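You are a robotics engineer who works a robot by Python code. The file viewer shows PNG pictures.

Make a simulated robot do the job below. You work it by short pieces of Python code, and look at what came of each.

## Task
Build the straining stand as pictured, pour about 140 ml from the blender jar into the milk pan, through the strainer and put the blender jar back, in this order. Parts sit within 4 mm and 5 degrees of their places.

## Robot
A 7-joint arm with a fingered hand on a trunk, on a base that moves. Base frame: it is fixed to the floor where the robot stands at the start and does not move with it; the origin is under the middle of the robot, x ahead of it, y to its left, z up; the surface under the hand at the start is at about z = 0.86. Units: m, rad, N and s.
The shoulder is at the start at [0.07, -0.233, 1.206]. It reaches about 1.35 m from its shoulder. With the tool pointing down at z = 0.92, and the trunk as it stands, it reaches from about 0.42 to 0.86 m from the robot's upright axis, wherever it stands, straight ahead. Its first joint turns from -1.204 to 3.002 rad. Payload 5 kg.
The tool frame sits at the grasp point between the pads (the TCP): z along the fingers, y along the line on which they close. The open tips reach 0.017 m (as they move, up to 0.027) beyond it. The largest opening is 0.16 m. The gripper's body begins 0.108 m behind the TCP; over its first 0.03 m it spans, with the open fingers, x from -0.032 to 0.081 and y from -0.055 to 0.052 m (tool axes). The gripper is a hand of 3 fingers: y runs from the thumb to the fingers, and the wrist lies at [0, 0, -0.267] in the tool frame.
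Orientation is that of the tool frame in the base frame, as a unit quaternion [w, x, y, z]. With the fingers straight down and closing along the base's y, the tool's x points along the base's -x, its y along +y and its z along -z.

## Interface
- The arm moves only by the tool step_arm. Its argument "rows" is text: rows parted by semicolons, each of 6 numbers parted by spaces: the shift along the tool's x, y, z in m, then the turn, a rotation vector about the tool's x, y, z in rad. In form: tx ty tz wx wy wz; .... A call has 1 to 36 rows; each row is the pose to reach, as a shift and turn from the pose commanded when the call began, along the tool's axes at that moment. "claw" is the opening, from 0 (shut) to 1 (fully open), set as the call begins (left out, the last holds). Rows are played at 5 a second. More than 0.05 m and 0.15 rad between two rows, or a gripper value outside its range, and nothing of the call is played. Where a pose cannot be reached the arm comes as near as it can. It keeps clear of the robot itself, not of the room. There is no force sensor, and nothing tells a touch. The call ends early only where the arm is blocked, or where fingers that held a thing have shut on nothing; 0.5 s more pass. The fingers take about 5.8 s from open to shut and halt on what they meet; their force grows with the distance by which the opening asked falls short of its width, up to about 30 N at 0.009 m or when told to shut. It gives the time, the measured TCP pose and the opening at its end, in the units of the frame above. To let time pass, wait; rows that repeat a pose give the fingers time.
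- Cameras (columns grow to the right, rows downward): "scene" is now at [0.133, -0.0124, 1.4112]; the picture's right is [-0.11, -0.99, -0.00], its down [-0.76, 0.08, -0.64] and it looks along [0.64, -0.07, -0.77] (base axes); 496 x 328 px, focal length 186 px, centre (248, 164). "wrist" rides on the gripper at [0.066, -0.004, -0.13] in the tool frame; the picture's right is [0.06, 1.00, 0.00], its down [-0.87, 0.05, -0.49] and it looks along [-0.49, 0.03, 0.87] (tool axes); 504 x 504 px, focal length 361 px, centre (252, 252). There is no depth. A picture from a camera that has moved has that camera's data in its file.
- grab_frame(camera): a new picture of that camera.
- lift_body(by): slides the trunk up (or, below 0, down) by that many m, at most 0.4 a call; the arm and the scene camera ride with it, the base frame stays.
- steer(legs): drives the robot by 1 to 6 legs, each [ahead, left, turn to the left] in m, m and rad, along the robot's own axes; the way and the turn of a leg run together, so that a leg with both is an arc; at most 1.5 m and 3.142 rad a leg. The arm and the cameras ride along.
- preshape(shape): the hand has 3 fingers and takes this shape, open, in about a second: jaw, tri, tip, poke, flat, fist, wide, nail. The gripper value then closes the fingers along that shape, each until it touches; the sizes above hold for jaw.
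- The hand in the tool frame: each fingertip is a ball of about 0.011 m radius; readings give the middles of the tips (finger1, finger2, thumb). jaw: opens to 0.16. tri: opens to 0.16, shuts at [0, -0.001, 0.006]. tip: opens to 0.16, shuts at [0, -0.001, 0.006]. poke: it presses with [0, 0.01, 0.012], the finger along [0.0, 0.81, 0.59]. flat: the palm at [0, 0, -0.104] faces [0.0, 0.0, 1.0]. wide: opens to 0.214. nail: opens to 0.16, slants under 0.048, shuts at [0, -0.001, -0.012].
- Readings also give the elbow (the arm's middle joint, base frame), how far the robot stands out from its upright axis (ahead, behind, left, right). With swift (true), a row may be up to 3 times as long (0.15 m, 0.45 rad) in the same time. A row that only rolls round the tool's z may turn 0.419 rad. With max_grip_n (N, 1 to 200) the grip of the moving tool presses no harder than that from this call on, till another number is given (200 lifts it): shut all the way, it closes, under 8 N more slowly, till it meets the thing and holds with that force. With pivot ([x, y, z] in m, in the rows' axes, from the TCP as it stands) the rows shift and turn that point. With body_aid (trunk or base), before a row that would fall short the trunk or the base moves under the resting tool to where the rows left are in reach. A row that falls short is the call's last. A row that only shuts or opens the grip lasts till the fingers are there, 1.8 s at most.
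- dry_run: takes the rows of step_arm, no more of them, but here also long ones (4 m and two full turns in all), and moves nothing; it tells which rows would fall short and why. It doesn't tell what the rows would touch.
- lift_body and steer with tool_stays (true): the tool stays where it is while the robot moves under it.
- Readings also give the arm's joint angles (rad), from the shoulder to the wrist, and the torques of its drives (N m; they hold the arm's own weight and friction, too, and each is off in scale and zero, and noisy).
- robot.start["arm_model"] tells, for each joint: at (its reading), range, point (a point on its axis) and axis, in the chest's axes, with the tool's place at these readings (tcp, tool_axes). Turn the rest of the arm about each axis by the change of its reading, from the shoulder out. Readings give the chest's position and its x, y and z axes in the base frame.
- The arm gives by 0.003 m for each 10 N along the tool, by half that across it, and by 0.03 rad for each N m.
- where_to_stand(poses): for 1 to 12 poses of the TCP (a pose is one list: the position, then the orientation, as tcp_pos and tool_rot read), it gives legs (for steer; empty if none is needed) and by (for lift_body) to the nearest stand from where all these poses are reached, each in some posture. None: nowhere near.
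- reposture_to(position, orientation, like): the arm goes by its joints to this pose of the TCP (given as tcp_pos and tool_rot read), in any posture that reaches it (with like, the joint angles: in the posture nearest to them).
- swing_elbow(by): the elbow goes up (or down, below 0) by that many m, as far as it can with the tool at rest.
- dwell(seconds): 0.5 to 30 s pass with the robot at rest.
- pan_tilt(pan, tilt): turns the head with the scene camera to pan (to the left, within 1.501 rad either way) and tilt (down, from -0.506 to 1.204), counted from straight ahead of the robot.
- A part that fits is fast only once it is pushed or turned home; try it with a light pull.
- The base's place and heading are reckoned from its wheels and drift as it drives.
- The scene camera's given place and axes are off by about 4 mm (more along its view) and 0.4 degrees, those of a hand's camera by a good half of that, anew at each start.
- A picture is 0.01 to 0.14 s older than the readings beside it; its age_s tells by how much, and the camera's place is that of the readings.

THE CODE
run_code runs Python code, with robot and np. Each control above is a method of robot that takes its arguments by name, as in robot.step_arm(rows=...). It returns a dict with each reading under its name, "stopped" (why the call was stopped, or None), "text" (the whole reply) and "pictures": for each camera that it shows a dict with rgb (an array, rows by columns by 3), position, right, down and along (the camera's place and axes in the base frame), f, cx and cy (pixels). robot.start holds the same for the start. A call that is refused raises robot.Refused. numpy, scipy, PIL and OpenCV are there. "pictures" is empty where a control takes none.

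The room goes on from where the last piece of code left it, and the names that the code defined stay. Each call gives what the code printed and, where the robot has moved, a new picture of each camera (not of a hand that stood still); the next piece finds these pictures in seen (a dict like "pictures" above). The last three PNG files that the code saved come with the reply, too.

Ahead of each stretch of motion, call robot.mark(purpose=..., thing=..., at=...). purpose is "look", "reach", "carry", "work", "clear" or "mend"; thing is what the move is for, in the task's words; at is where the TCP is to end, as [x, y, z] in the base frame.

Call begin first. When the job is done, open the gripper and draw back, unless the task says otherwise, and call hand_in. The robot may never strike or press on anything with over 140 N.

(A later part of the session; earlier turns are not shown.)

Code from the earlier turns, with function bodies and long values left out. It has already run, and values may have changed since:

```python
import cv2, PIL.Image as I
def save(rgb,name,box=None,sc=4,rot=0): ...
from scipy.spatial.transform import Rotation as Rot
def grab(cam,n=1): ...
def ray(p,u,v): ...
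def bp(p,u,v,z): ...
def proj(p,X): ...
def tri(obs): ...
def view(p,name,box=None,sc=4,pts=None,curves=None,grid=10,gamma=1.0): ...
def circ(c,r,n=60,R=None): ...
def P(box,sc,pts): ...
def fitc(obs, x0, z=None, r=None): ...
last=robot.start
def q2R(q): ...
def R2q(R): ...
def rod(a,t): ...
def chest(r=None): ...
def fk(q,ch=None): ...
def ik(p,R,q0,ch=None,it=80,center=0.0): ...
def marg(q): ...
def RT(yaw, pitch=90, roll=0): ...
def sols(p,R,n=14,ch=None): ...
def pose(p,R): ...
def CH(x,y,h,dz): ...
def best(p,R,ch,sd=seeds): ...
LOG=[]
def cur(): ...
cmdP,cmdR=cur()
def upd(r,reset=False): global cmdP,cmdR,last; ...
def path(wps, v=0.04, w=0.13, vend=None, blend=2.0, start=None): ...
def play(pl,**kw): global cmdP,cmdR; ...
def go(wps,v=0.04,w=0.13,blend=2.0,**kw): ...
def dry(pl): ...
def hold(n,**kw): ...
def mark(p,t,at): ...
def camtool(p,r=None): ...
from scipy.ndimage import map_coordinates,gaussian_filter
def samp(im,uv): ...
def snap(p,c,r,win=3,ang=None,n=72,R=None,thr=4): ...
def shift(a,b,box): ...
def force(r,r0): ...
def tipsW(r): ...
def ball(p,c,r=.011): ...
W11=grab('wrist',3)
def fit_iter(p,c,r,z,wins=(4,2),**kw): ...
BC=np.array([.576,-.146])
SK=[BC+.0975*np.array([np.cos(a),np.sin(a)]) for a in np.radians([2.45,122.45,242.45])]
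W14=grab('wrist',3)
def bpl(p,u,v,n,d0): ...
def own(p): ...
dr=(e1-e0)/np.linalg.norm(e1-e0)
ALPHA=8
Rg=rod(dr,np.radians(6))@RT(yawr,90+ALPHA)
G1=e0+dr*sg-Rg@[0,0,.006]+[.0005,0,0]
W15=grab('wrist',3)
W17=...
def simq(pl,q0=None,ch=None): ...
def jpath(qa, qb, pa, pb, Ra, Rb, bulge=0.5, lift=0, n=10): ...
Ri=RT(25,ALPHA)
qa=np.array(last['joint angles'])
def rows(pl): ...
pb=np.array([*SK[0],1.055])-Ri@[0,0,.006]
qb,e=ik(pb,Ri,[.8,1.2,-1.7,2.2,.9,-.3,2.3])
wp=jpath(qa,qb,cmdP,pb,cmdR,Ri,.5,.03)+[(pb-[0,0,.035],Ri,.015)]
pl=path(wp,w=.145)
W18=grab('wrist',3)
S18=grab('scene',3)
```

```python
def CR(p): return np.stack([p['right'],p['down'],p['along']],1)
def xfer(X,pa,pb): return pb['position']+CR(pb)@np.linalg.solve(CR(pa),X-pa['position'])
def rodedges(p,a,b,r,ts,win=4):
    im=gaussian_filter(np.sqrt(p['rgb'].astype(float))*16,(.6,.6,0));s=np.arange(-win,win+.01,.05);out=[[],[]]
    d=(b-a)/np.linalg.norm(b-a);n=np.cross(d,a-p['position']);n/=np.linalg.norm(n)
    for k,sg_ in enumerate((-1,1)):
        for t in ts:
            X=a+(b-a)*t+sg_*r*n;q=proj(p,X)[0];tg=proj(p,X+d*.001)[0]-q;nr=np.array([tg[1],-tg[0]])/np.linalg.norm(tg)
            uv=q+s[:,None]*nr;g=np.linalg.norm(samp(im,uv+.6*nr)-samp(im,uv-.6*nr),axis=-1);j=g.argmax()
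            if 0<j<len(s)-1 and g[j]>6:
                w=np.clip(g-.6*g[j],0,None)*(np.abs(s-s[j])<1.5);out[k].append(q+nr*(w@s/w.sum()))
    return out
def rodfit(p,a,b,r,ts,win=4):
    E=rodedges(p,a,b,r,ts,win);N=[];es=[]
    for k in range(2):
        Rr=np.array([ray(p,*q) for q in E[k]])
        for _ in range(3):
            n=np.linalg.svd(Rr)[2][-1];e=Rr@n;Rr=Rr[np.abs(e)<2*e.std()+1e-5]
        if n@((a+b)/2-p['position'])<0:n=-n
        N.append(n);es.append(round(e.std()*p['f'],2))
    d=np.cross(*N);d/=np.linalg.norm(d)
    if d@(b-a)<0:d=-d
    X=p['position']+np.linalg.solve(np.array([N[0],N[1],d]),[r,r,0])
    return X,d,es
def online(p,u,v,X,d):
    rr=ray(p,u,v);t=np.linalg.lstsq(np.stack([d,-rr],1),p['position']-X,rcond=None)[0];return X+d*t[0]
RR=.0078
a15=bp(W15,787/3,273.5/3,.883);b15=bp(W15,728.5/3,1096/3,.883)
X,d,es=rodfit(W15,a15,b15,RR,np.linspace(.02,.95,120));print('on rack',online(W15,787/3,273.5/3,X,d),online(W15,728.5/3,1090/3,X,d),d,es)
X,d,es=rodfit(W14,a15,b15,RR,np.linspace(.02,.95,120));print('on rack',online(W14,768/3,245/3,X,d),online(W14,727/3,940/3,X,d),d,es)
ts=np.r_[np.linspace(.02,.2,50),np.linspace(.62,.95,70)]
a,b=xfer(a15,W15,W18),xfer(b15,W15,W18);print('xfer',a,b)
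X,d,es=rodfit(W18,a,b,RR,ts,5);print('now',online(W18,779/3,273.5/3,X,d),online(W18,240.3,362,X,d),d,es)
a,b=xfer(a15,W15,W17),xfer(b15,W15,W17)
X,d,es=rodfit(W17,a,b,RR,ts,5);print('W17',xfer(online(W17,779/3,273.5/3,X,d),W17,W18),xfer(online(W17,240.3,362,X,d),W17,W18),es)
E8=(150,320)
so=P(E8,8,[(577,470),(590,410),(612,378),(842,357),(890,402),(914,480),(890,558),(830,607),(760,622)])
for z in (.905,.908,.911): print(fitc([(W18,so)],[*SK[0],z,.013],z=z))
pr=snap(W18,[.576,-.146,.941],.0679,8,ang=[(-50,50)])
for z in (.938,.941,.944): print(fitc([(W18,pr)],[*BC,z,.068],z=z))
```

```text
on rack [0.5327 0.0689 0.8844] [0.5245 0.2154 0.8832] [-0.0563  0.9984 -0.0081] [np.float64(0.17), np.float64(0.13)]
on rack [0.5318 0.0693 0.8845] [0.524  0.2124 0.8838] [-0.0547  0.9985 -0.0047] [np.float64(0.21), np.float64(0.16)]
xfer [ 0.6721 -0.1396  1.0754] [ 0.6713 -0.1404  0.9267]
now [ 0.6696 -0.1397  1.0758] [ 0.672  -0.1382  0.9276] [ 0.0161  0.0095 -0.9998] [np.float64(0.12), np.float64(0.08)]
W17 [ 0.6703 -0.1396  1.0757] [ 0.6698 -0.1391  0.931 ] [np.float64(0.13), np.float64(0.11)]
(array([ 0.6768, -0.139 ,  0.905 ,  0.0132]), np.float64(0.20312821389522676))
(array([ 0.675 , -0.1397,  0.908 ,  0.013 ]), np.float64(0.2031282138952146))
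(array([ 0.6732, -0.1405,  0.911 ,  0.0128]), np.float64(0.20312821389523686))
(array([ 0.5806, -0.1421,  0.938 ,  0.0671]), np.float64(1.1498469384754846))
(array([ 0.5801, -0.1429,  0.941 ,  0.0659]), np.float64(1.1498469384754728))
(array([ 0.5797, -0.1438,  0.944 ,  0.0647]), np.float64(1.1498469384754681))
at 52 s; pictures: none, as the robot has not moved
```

```python
r0=last;p1=cmdP+[.0035,-.001,0]
go([(p1-[0,0,.012],None,.008),(p1-[0,0,.025],None,.005)],blend=1)
print(last['fingertips'],force(last,r0))
W19=grab('wrist',3)
view(W19,'a.png',(170,300,320,420),8,gamma=.7)
print(shift(W18,W19,(232,76,288,105)))
```

```text
t 53.9 stop None tcp [ 0.6736 -0.1443  0.9971] err mm [2.1 1.  1.3] rot [-0.02  0.13 -0.36] w 0.0104 q [ 0.76  1.04 -1.73  2.28  0.89 -0.51  2.23] chest [0.0047, -0.0069, 1.4054]
[[0.0155, 0.0155, 0.0058], [-0.015, 0.0132, 0.0057], [0.0005, -0.0169, 0.0045]] [-3.2 -0.5  0. ]
(0.02, -0.31, 0.977)
at 54 s; pictures: scene, wrist, a.png
```

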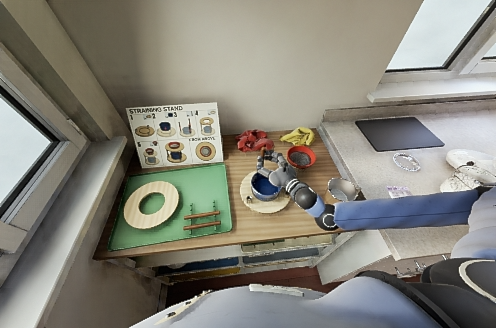

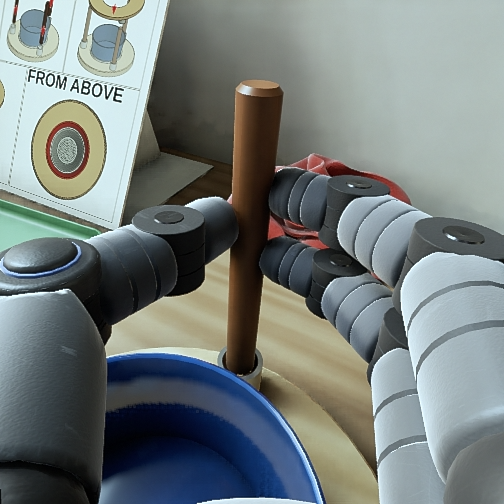

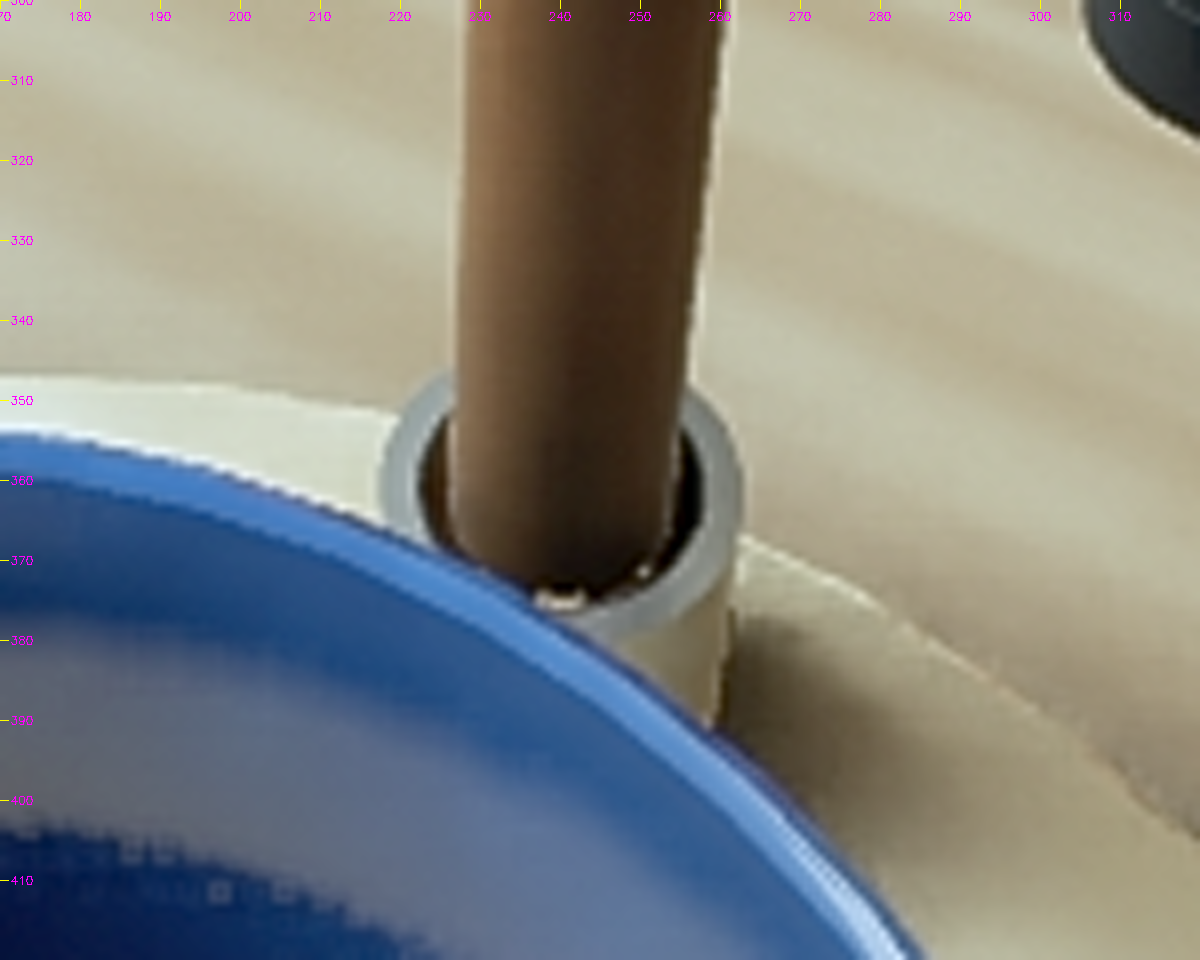

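```python
r0=last;p1=cmdP+[-.0005,0,0]
mark('work','first rod',p1-[0,0,.022])
go([(p1-[0,0,.021],None,.006)],blend=1)
print(last['fingertips'],force(last,r0),last['joint torques'],r0['joint torques'])
W20=grab('wrist',3)
view(W20,'a.png',(170,290,320,410),8,gamma=.7)
print(shift(W18,W20,(232,76,288,105)),W19['position'],W20['position'])
```

```text
t 55.3 stop None tcp [ 0.6703 -0.1451  0.9781] err mm [-0.7  0.2  3.3] rot [-0.01  0.13 -0.2 ] w 0.0104 q [ 0.74  1.03 -1.73  2.25  0.9  -0.48  2.23] chest [0.0041, -0.0068, 1.4055]
[[0.0155, 0.0155, 0.0058], [-0.015, 0.0132, 0.0057], [0.0005, -0.0169, 0.0045]] [3.2 0.6 4.4] [22.47, 18.96, 8.26, 12.37, 1.02, 0.15, 0.36] [26.24, 18.94, 12.59, 13.64, 2.02, 0.97, 0.36]
(-0.33, -0.7, 0.96) [ 0.5607 -0.1912  1.0808] [ 0.5599 -0.1927  1.0619]
at 55 s; pictures: scene, wrist, a.png
```

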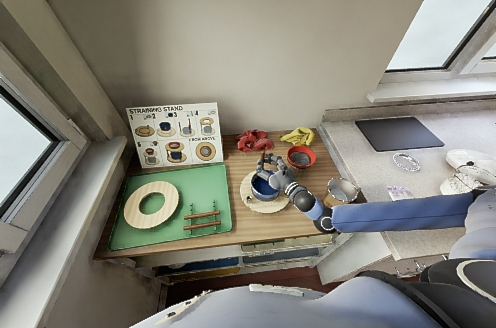

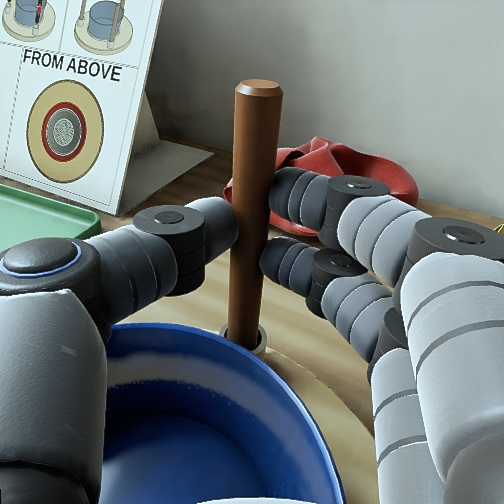

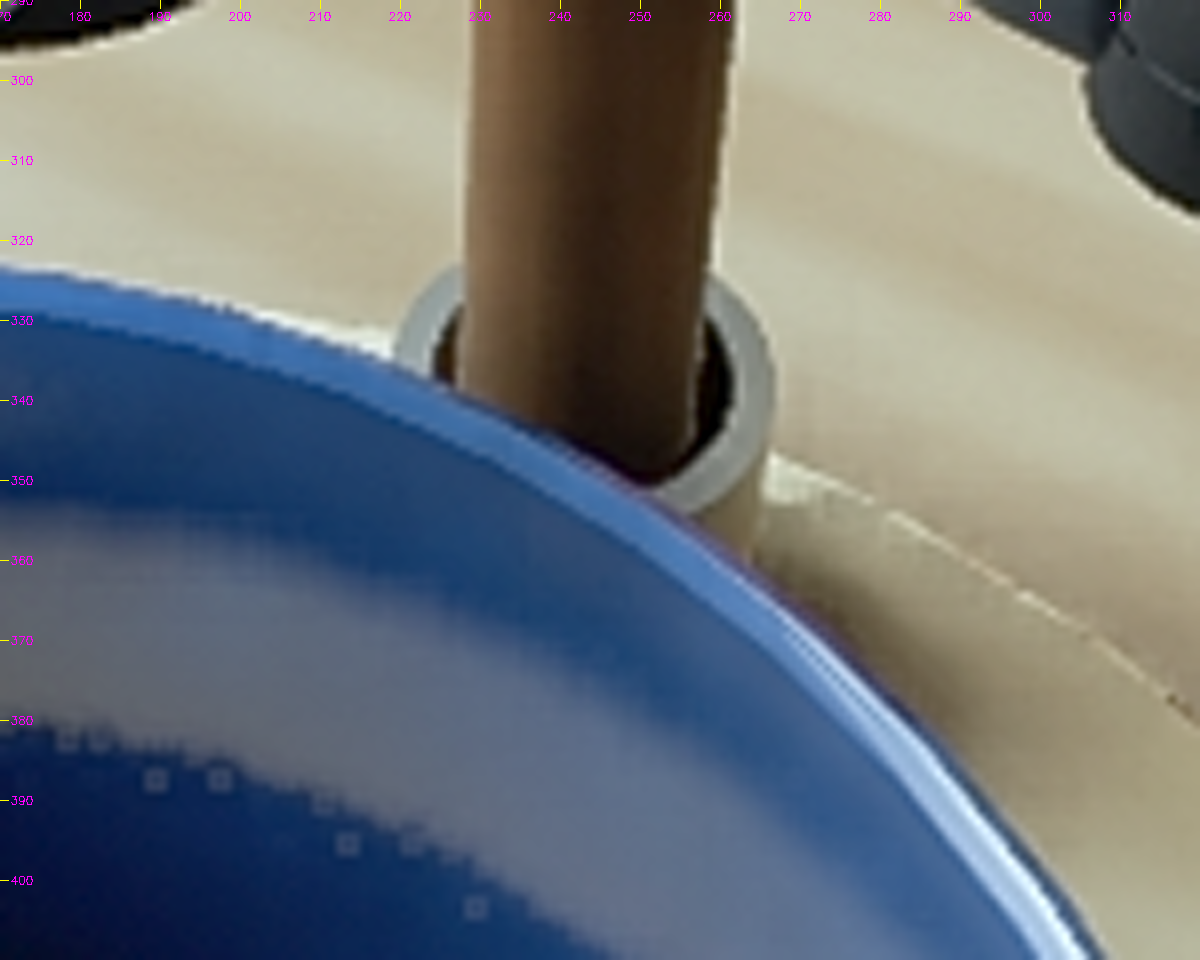

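```python
go([(cmdP-[0,0,.003],None,.002)],blend=.5)
print(last['fingertips'],force(last,r0),last['joint torques'])
W21=grab('wrist',3)
print(shift(W20,W21,(232,76,288,105)),shift(W20,W21,(256,320,275,350)),shift(W20,W21,(20,50,110,170)),W21['position'])
```

```text
t 56.1 stop None tcp [ 0.6709 -0.1436  0.9765] err mm [-0.1  1.7  4.7] rot [ 0.21 -0.15 -0.21] w 0.0104 q [ 0.73  1.03 -1.72  2.24  0.9  -0.47  2.23] chest [0.0029, -0.007, 1.4056]
[[0.0155, 0.0155, 0.0058], [-0.015, 0.0132, 0.0057], [0.0005, -0.0169, 0.0045]] [ 3.5  1.2 10.5] [18.52, 20.29, 5.47, 9.87, -0.3, -1.25, 0.14]
(0.53, -1.06, 0.985) (-0.58, 0.67, 0.966) (-0.32, 0.88, 0.918) [ 0.5606 -0.1917  1.0601]
at 56 s; pictures: scene, wrist
```

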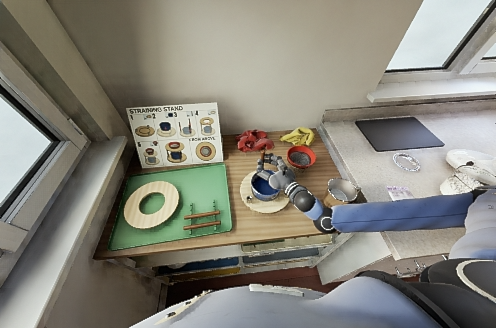

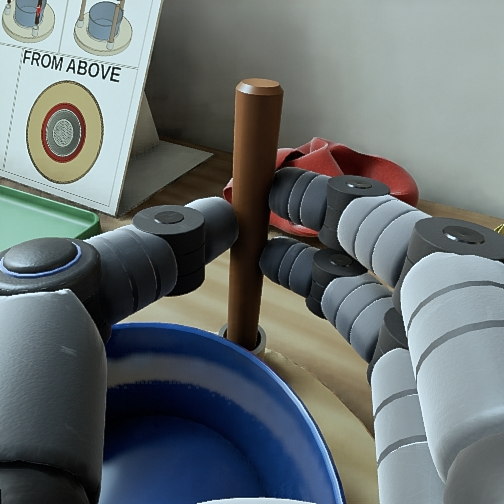

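```python
def cylz(p,u,v,c,r,far=True):
    d=ray(p,u,v);o=p['position'];a=d[:2]@d[:2];b=2*d[:2]@(o[:2]-c[:2]);cc=(o[:2]-c[:2])@(o[:2]-c[:2])-r*r
    t=(-b+(1 if far else -1)*np.sqrt(b*b-4*a*cc))/2/a;return o+t*d
print('floor',cylz(W18,*P(E8,8,[(735,545)])[0],np.array([.675,-.1397]),.0081),cylz(W11,206/3,235/3,np.array([.5306,-.2325]),.0081),cylz(W11,1309/3,268/3,np.array([.5234,-.0637]),.0081))
print('rod end',xfer(np.array([.671,-.1388,.926]),W18,W20),'top',xfer(np.array([.67,-.1396,1.078]),W18,W20))
so20=P((170,290),8,[(395,350),(415,305),(460,266),(712,272),(755,318),(777,392),(752,468),(695,513)])
print(fitc([(W20,so20)],[*SK[0],.908,.013],z=.908),fitc([(W20,so20)],[*SK[0],.908,.013],r=.013))
a,b=xfer(a15,W15,W20),xfer(b15,W15,W20)
print(rodfit(W20,a,b,RR,np.r_[np.linspace(.02,.2,50),np.linspace(.55,.75,70)],5))
```

```text
floor [ 0.6824 -0.1364  0.8844] [ 0.5285 -0.2403  0.884 ] [ 0.522  -0.0557  0.8842]
rod end [ 0.6756 -0.1432  0.8826] top [ 0.6744 -0.1438  1.0346]
(array([ 0.6757, -0.1438,  0.908 ,  0.0129]), np.float64(0.12801274670168433)) (array([ 0.6764, -0.1435,  0.9071,  0.013 ]), np.float64(0.1280127467016871))
(array([ 0.6742, -0.1436,  1.0632]), array([ 0.0105,  0.0017, -0.9999]), [np.float64(0.13), np.float64(0.12)])
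at 56 s; pictures: none, as the robot has not moved
```

```python
zb=cmdP[2]
go([(cmdP+[0,0,.007],None,.004)],blend=.5)
print(force(last,r0),last['joint torques'])
W22=grab('wrist',3)
print(shift(W20,W22,(232,76,288,105)),shift(W20,W22,(256,320,275,350)),shift(W20,W22,(20,50,110,170)),W22['position'])
```

```text
t 56.9 stop None tcp [ 0.6707 -0.1455  0.9808] err mm [-0.3 -0.2  2. ] rot [-0.01  0.13 -0.2 ] w 0.0104 q [ 0.74  1.03 -1.72  2.26  0.89 -0.48  2.23] chest [0.0037, -0.0071, 1.406]
[ 4.2  1.  -0.2] [24.79, 18.83, 10.14, 14.12, 1.98, 1.25, 0.17]
(0.74, 0.91, 0.99) (-1.7, 2.02, 0.941) (-0.18, 1.86, 0.948) [ 0.5582 -0.1919  1.064 ]
at 57 s; pictures: scene, wrist
```

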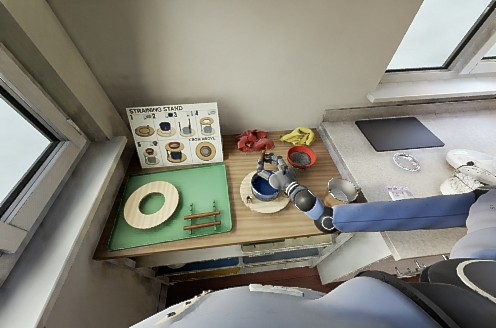

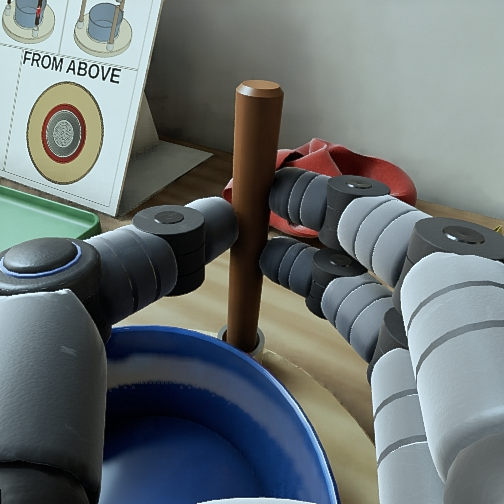

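```python
p1=cmdP+[.0007,0,0];p1[2]=zb-.005
go([(p1,None,.004)],blend=.5)
print(force(last,r0),last['joint torques'],last['fingertips'])
W23=grab('wrist',3)
print(shift(W20,W23,(232,76,288,105)),shift(W20,W23,(256,320,275,350)),shift(W20,W23,(20,50,110,170)),W23['position'])
```

```text
t 58.0 stop None tcp [ 0.6725 -0.1449  0.9759] err mm [0.8 0.4 9.1] rot [ 0.34 -0.37 -0.31] w 0.0104 q [ 0.74  1.02 -1.74  2.24  0.91 -0.47  2.23] chest [0.0023, -0.0061, 1.4065]
[ 1.2 -0.8 19.5] [13.11, 19.39, 1.25, 5.22, -2.13, -2.54, 0.24] [[0.0155, 0.0155, 0.0058], [-0.015, 0.0132, 0.0057], [0.0002, -0.0152, 0.004]]
(0.84, -2.58, 0.97) (-0.45, 0.84, 0.954) (-1.99, 0.01, 0.985) [ 0.5594 -0.191   1.0569]
at 58 s; pictures: scene, wrist
```

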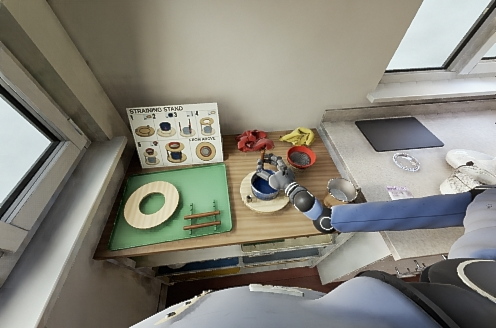

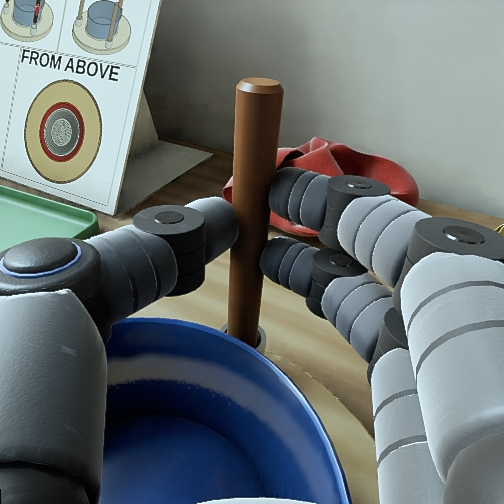

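```python
p1=cmdP.copy();p1[2]=zb+.007
go([(p1,None,.004)],blend=.5)
print(force(last,r0),last['joint torques'],last['fingertips'])
W24=grab('wrist',3);S24=grab('scene',3)
print(shift(W20,W24,(232,76,288,105)),shift(W20,W24,(256,320,275,350)),shift(W20,W24,(20,50,110,170)),W24['position'])
ims=[cv2.resize(w['rgb'][290:504,90:400],None,fx=2.5,fy=2.5,interpolation=cv2.INTER_CUBIC) for w in (W20,W21,W23,W24)]
I.fromarray(np.vstack([np.hstack(ims[:2]),np.hstack(ims[2:])])).save('a.png')
```

```text
t 59.2 stop None tcp [ 0.6688 -0.1457  0.9815] err mm [-2.9 -0.4  2.7] rot [-0.01  0.13 -0.2 ] w 0.0104 q [ 0.74  1.03 -1.73  2.26  0.9  -0.48  2.23] chest [0.0043, -0.0055, 1.4054]
[ 5.1  2.  -1.6] [23.37, 19.03, 12.05, 14.91, 2.33, 1.32, 0.31] [[0.0155, 0.0155, 0.0058], [-0.015, 0.0132, 0.0057], [-0.0003, -0.0173, 0.0033]]
(0.76, 0.45, 0.972) (-1.7, 2.18, 0.946) (-0.11, 2.0, 0.968) [ 0.5591 -0.1916  1.0643]
at 59 s; pictures: scene, wrist, a.png
```

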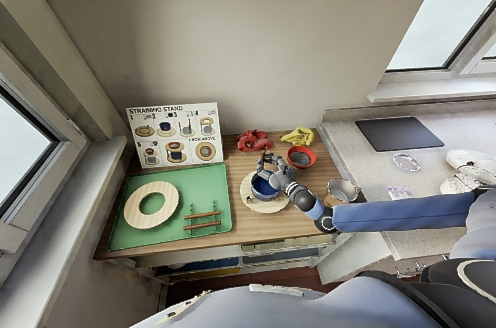

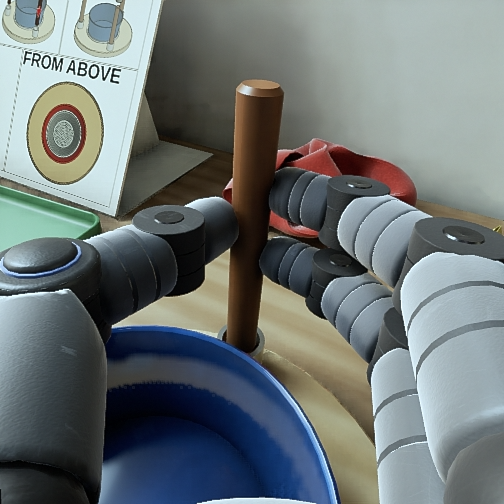

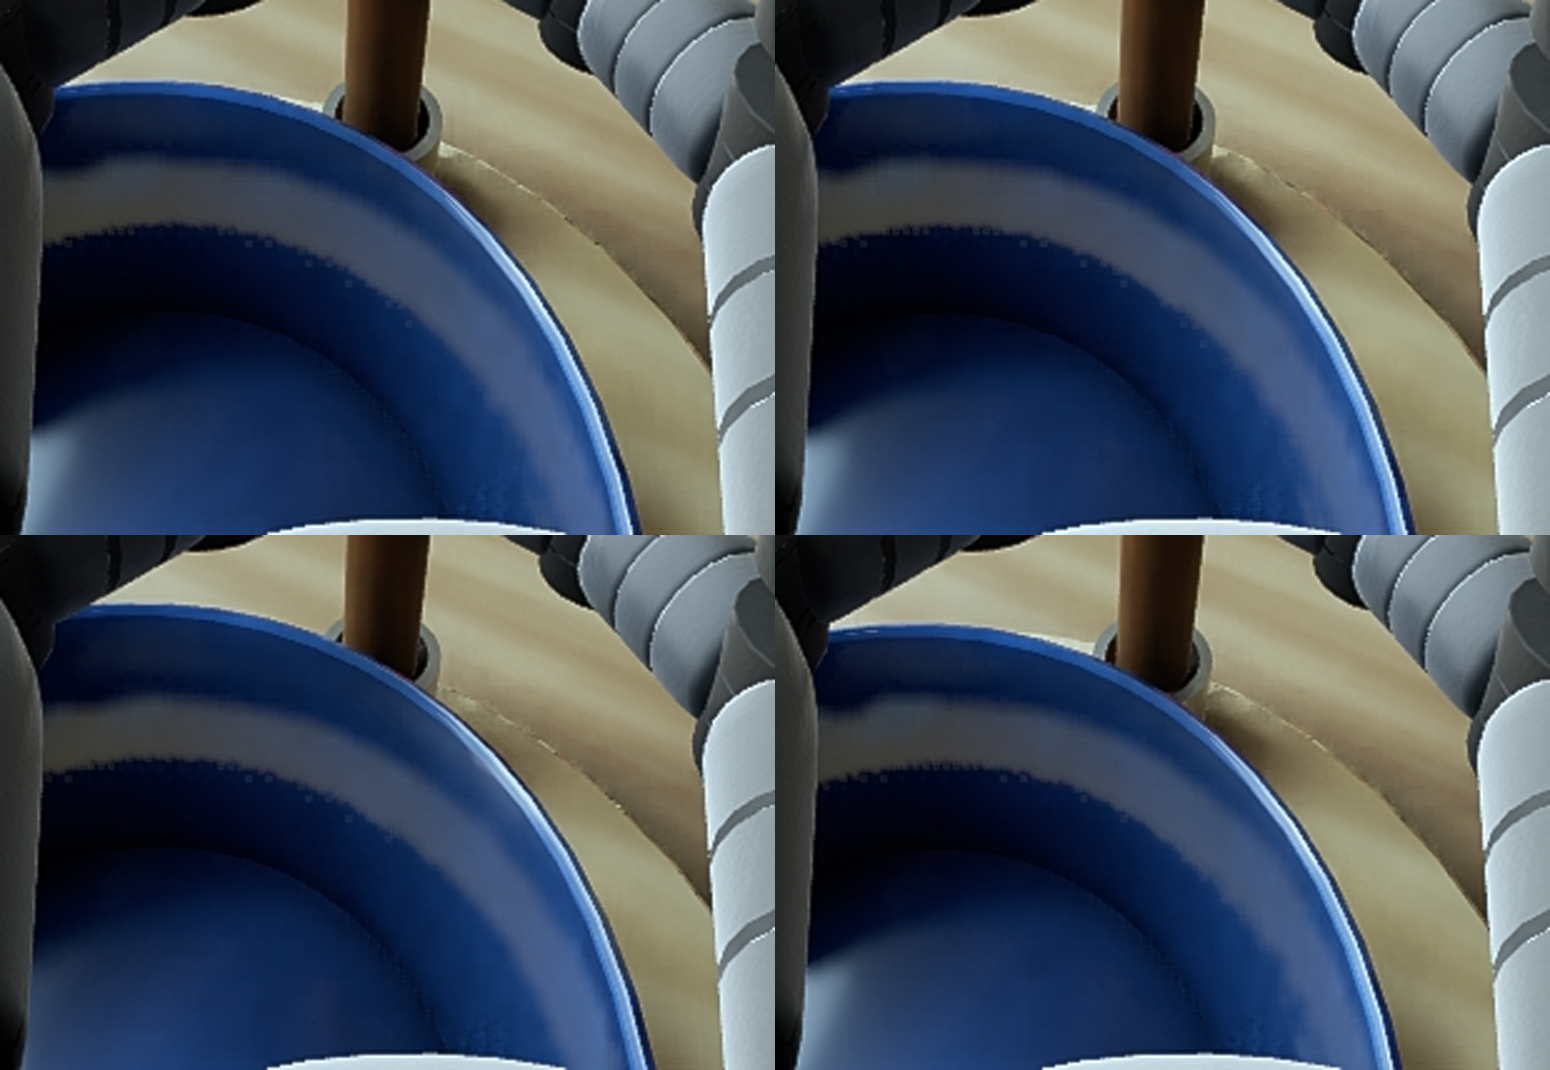

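```python
p1=cmdP.copy();p1[2]=zb+.0035
go([(p1,None,.004)],blend=0)
print(force(last,r0))
mark('clear','first rod',cmdP+[0,0,.1])
hold(1,claw=.17)
W25=grab('wrist',2)
upd(robot.lift_body(by=.1),True)
W26=grab('wrist',3);S26=grab('scene',3)
view(W26,'a.png',None,3,grid=20,gamma=.8)
```

```text
t 59.7 stop None tcp [ 0.6703 -0.1453  0.9775] err mm [-1.4  0.   2.2] rot [-0.02  0.04 -0.53] w 0.0104 q [ 0.74  1.03 -1.73  2.25  0.9  -0.48  2.23] chest [0.0042, -0.0055, 1.4056]
[3.1 1.1 1.1]
t 60.9 stop None tcp [ 0.6709 -0.1442  0.9763] err mm [-0.8  1.1  1. ] rot [-0.02  0.04 -0.53] w 0.0269 q [ 0.74  1.03 -1.73  2.25  0.9  -0.48  2.23] chest [0.0043, -0.0055, 1.4055]
t 62.9 stop None tcp [ 0.6716 -0.1452  1.0761] err mm [0. 0. 0.] rot [0. 0. 0.] w 0.0269 q [ 0.74  1.03 -1.74  2.25  0.9  -0.48  2.23] chest [0.0042, -0.0067, 1.5048]
at 63 s; pictures: scene, wrist, a.png
```

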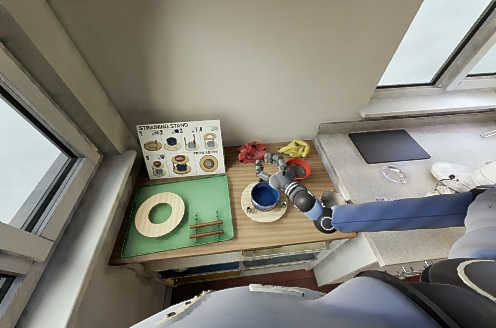

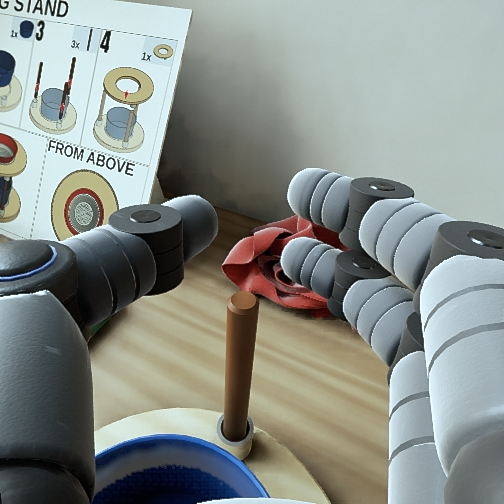

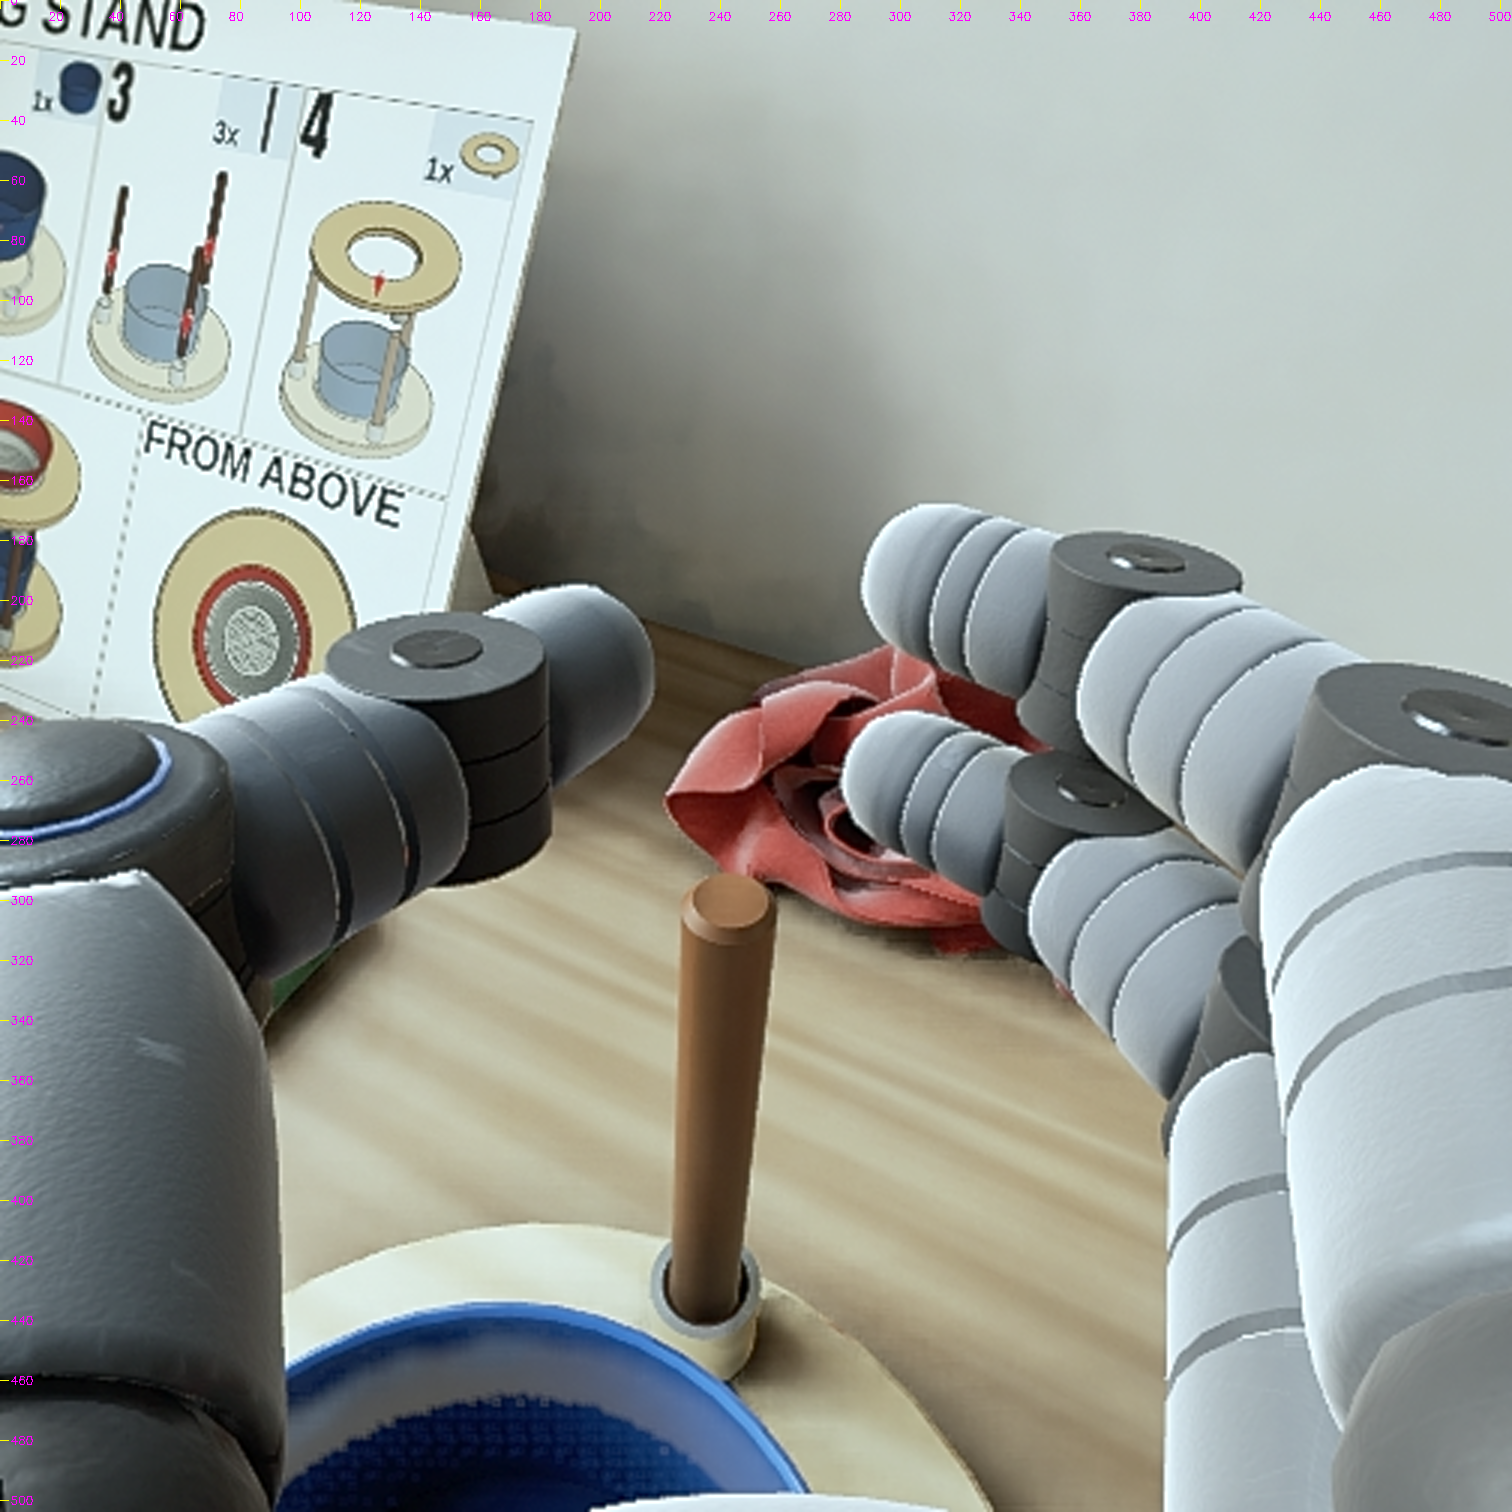

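```python
print('top',bp(W26,729/3,902/3,1.034),'socket',bp(W26,705.5/3,1286/3,.908))
for W,pp in ((W14,[(991,256),(1088,263),(888,953),(956,956)]),(W15,[(1102,288),(1244,297),(916,1070),(996,1092)]),(W17,[(865,102),(934,106),(807,655),(858,660)])):
    a=[bp(W,u/3,v/3,.884) for u,v in pp];print((a[0]+a[1])/2,(a[2]+a[3])/2)
print('rod3',bp(W14,1308/3,278/3,.884),bp(W17,1090.5/3,115/3,.884),bp(W17,1005/3,525/3,.884))
nr_=np.array([dr[1],-dr[0],0])
G2=G1+[.001,.0005,.0012]-nr_*.0455;print(G2)
qa=np.array(last['joint angles'])
pb=G2+[0,0,.10]
qb,e=ik(pb,Rg,[1.75,.15,-2.1,2.1,-.85,0,.3]);print(qb,e)
wp=jpath(qa,qb,cmdP,pb,cmdR,Rg,.5,.04)+[(G2+[0,0,.028],Rg,.03)]
pl=path(wp,w=.145)
for (q,e),(p,R) in list(zip(simq(pl),pl))[1::3]:
    f=fk(q);print(p.round(3),q.round(2),round(e,4),f[2][3].round(2),f[2][4].round(2))
dry(pl+[(G2,Rg)])
```

```text
top [ 0.676  -0.1403  1.034 ] socket [ 0.6755 -0.141   0.908 ]
[0.4877 0.0664 0.884 ] [0.4792 0.2114 0.884 ]
[0.4883 0.0669 0.884 ] [0.4799 0.2125 0.884 ]
[0.487  0.0663 0.884 ] [0.4791 0.2107 0.884 ]
rod3 [0.4432 0.0641 0.884 ] [0.4429 0.0639 0.884 ] [0.4367 0.1642 0.884 ]
[0.4846 0.1199 0.8891]
[ 1.7247  0.1219 -2.1412  2.0782 -0.8517 -0.0502  0.245 ] 7.145314226464587e-07
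[ 0.666 -0.119  1.081] [ 0.78  1.02 -1.76  2.24  0.83 -0.43  2.18] 0.0 [ 0.29 -0.7   1.27] [ 0.37 -0.32  1.1 ]
[ 0.646 -0.046  1.095] [ 0.9   1.01 -1.8   2.24  0.6  -0.31  1.97] 0.0 [ 0.32 -0.69  1.29] [ 0.4  -0.31  1.12]
[0.618 0.016 1.104] [ 1.02  0.97 -1.84  2.23  0.39 -0.21  1.74] 0.0 [ 0.36 -0.68  1.31] [ 0.44 -0.29  1.15]
[0.585 0.065 1.104] [ 1.14  0.91 -1.89  2.22  0.19 -0.13  1.5 ] 0.0 [ 0.4  -0.66  1.34] [ 0.48 -0.27  1.18]
[0.552 0.102 1.096] [ 1.27  0.83 -1.93  2.2   0.01 -0.07  1.26] 0.0 [ 0.45 -0.63  1.37] [ 0.51 -0.24  1.22]
[0.522 0.125 1.079] [ 1.39  0.73 -1.99  2.19 -0.17 -0.03  1.02] 0.0 [ 0.5  -0.58  1.41] [ 0.54 -0.19  1.25]
[0.499 0.137 1.055] [ 1.5   0.6  -2.04  2.17 -0.33 -0.02  0.79] 0.0 [ 0.55 -0.53  1.45] [ 0.56 -0.14  1.29]
[0.485 0.138 1.029] [ 1.61  0.45 -2.1   2.14 -0.48 -0.02  0.58] 0.0 [ 0.59 -0.45  1.51] [ 0.56 -0.07  1.31]
[0.481 0.131 1.005] [ 1.71  0.26 -2.16  2.11 -0.64 -0.03  0.4 ] 0.0 [ 0.62 -0.35  1.56] [0.55 0.   1.34]
[0.484 0.12  0.974] [ 1.75  0.09 -2.22  2.07 -0.76 -0.05  0.26] 0.0 [ 0.63 -0.25  1.59] [0.53 0.07 1.33]
[0.485 0.12  0.917] [ 1.68  0.06 -2.27  2.01 -0.73 -0.1   0.21] 0.0001 [ 0.63 -0.24  1.54] [0.53 0.07 1.27]
33 every row is in reach
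fingertips at the last pose, as now bent (base frame): [[0.459, 0.103, 0.883], [0.458, 0.133, 0.886], [0.508, 0.121, 0.881]]
at 63 s; pictures: scene, wrist
```

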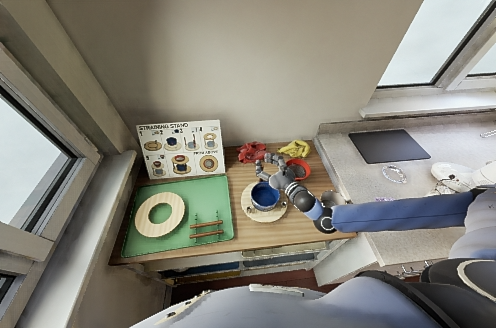

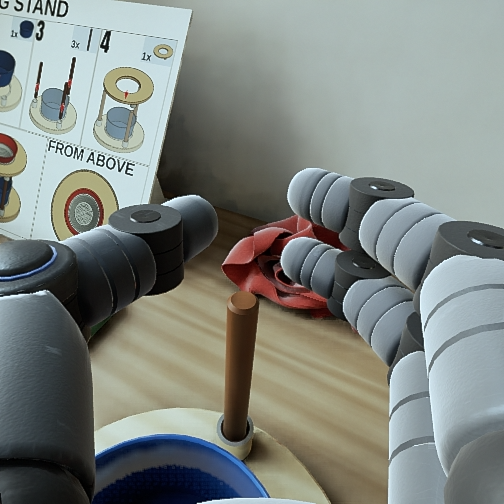

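```python
def handsph(w):
    o=[];t=w/2+.011
    for x,s in ((.015,1),(-.015,1),(0,-1)):
        k=[(x,s*t,.006),(x,s*max(t+.002,t*.7+.026),-.018),(x,s*(t*.42+.045),-.055),(x,s*.035,-.105)]
        for a,b in zip(k[:-1],k[1:]):
            for u in np.linspace(0,1,4): o.append([*(np.array(a)*(1-u)+np.array(b)*u),.011 if (a is k[0] and u<.5) else .016])
    o+=[[0,y,z,.036] for y in (-.025,.025) for z in (-.125,-.15)]+[[.066,0,-.14,.02],[-.042,0,-.13,.015],[-.042,0,-.155,.015],[0,0,-.2,.038],[0,0,-.26,.046],[0,0,-.3,.046]]
    return np.array(o)
OBS={'rod1':(*SK[0],.008,1.035),'pan':(*BC,.068,.941),'jar':(.49,-.435,.062,.975),'strainer':(.70,-.335,.068,.955),'table':(.68,0,0,.866)}
def clear(pl,w,extra=None,skip=()):
    H=handsph(w)
    if extra is not None: H=np.r_[H,extra]
    res={}
    for i,((q,e),(p,R)) in enumerate(zip(simq(pl),pl)):
        pts=fk(q)[2];S_=np.c_[p+H[:,:3]@R.T,H[:,3]]
        S_=np.r_[S_,[[*(pts[4]*(1-u)+pts[3]*u),.05+.025*u] for u in np.linspace(0,1,10)]]
        for n,(x,y,r,zt) in OBS.items():
            if n in skip: continue
            if n=='table': dh=np.maximum(.365-S_[:,0],0)
            else: dh=np.maximum(np.hypot(S_[:,0]-x,S_[:,1]-y)-r,0)
            d=np.hypot(dh,np.maximum(S_[:,2]-zt,0))-S_[:,3];j=d.argmin()
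            if n not in res or d[j]<res[n][0]: res[n]=(round(float(d[j]),3),i,int(j))
    print(res);return min(v[0] for v in res.values())
G2=G1+[.001,.0005,.0012]-nr_*.0443+[.001,0,0]
wp=jpath(qa,qb,cmdP,G2+[0,0,.1],cmdR,Rg,.5,.05)+[(G2+[0,0,.028],Rg,.03)]
pl=path(wp,w=.145)
if clear(pl,.025)>.006:
    mark('reach','second rod',G2)
    play(pl,claw=.15)
    W27=grab('wrist',3)
    a2,b2=np.array([.4877,.0665,.884]),np.array([.4794,.2118,.884])
    view(W27,'a.png',None,3,grid=20,gamma=.7,curves=[np.linspace(a2,b2,30)])
    Wo=own(W27);X,d,es=rodfit(Wo,a2,b2,RR,np.linspace(.02,.95,120),8);print(X+d*((G2+Rg@[0,0,.006]-X)@d),d,es,G2+Rg@[0,0,.006])
```

```text
{'rod1': (0.019, 0, 12), 'pan': (0.098, 0, 41), 'jar': (0.112, 0, 46), 'strainer': (0.119, 0, 19), 'table': (0.032, 31, 24)}
t 69.6 stop None tcp [0.4853 0.119  0.9189] err mm [-1.5 -0.9  1.8] rot [ 0.04 -0.12 -0.09] w 0.0235 q [ 1.64  0.09 -2.21  2.02 -0.8  -0.13  0.2 ] chest [0.0073, -0.0021, 1.5054]
[0.4861 0.1207 0.8826] [-0.0552  0.9985 -0.0032] [np.float64(0.14), np.float64(0.14)] [0.4861 0.1207 0.8832]
at 70 s; pictures: scene, wrist, a.png
```

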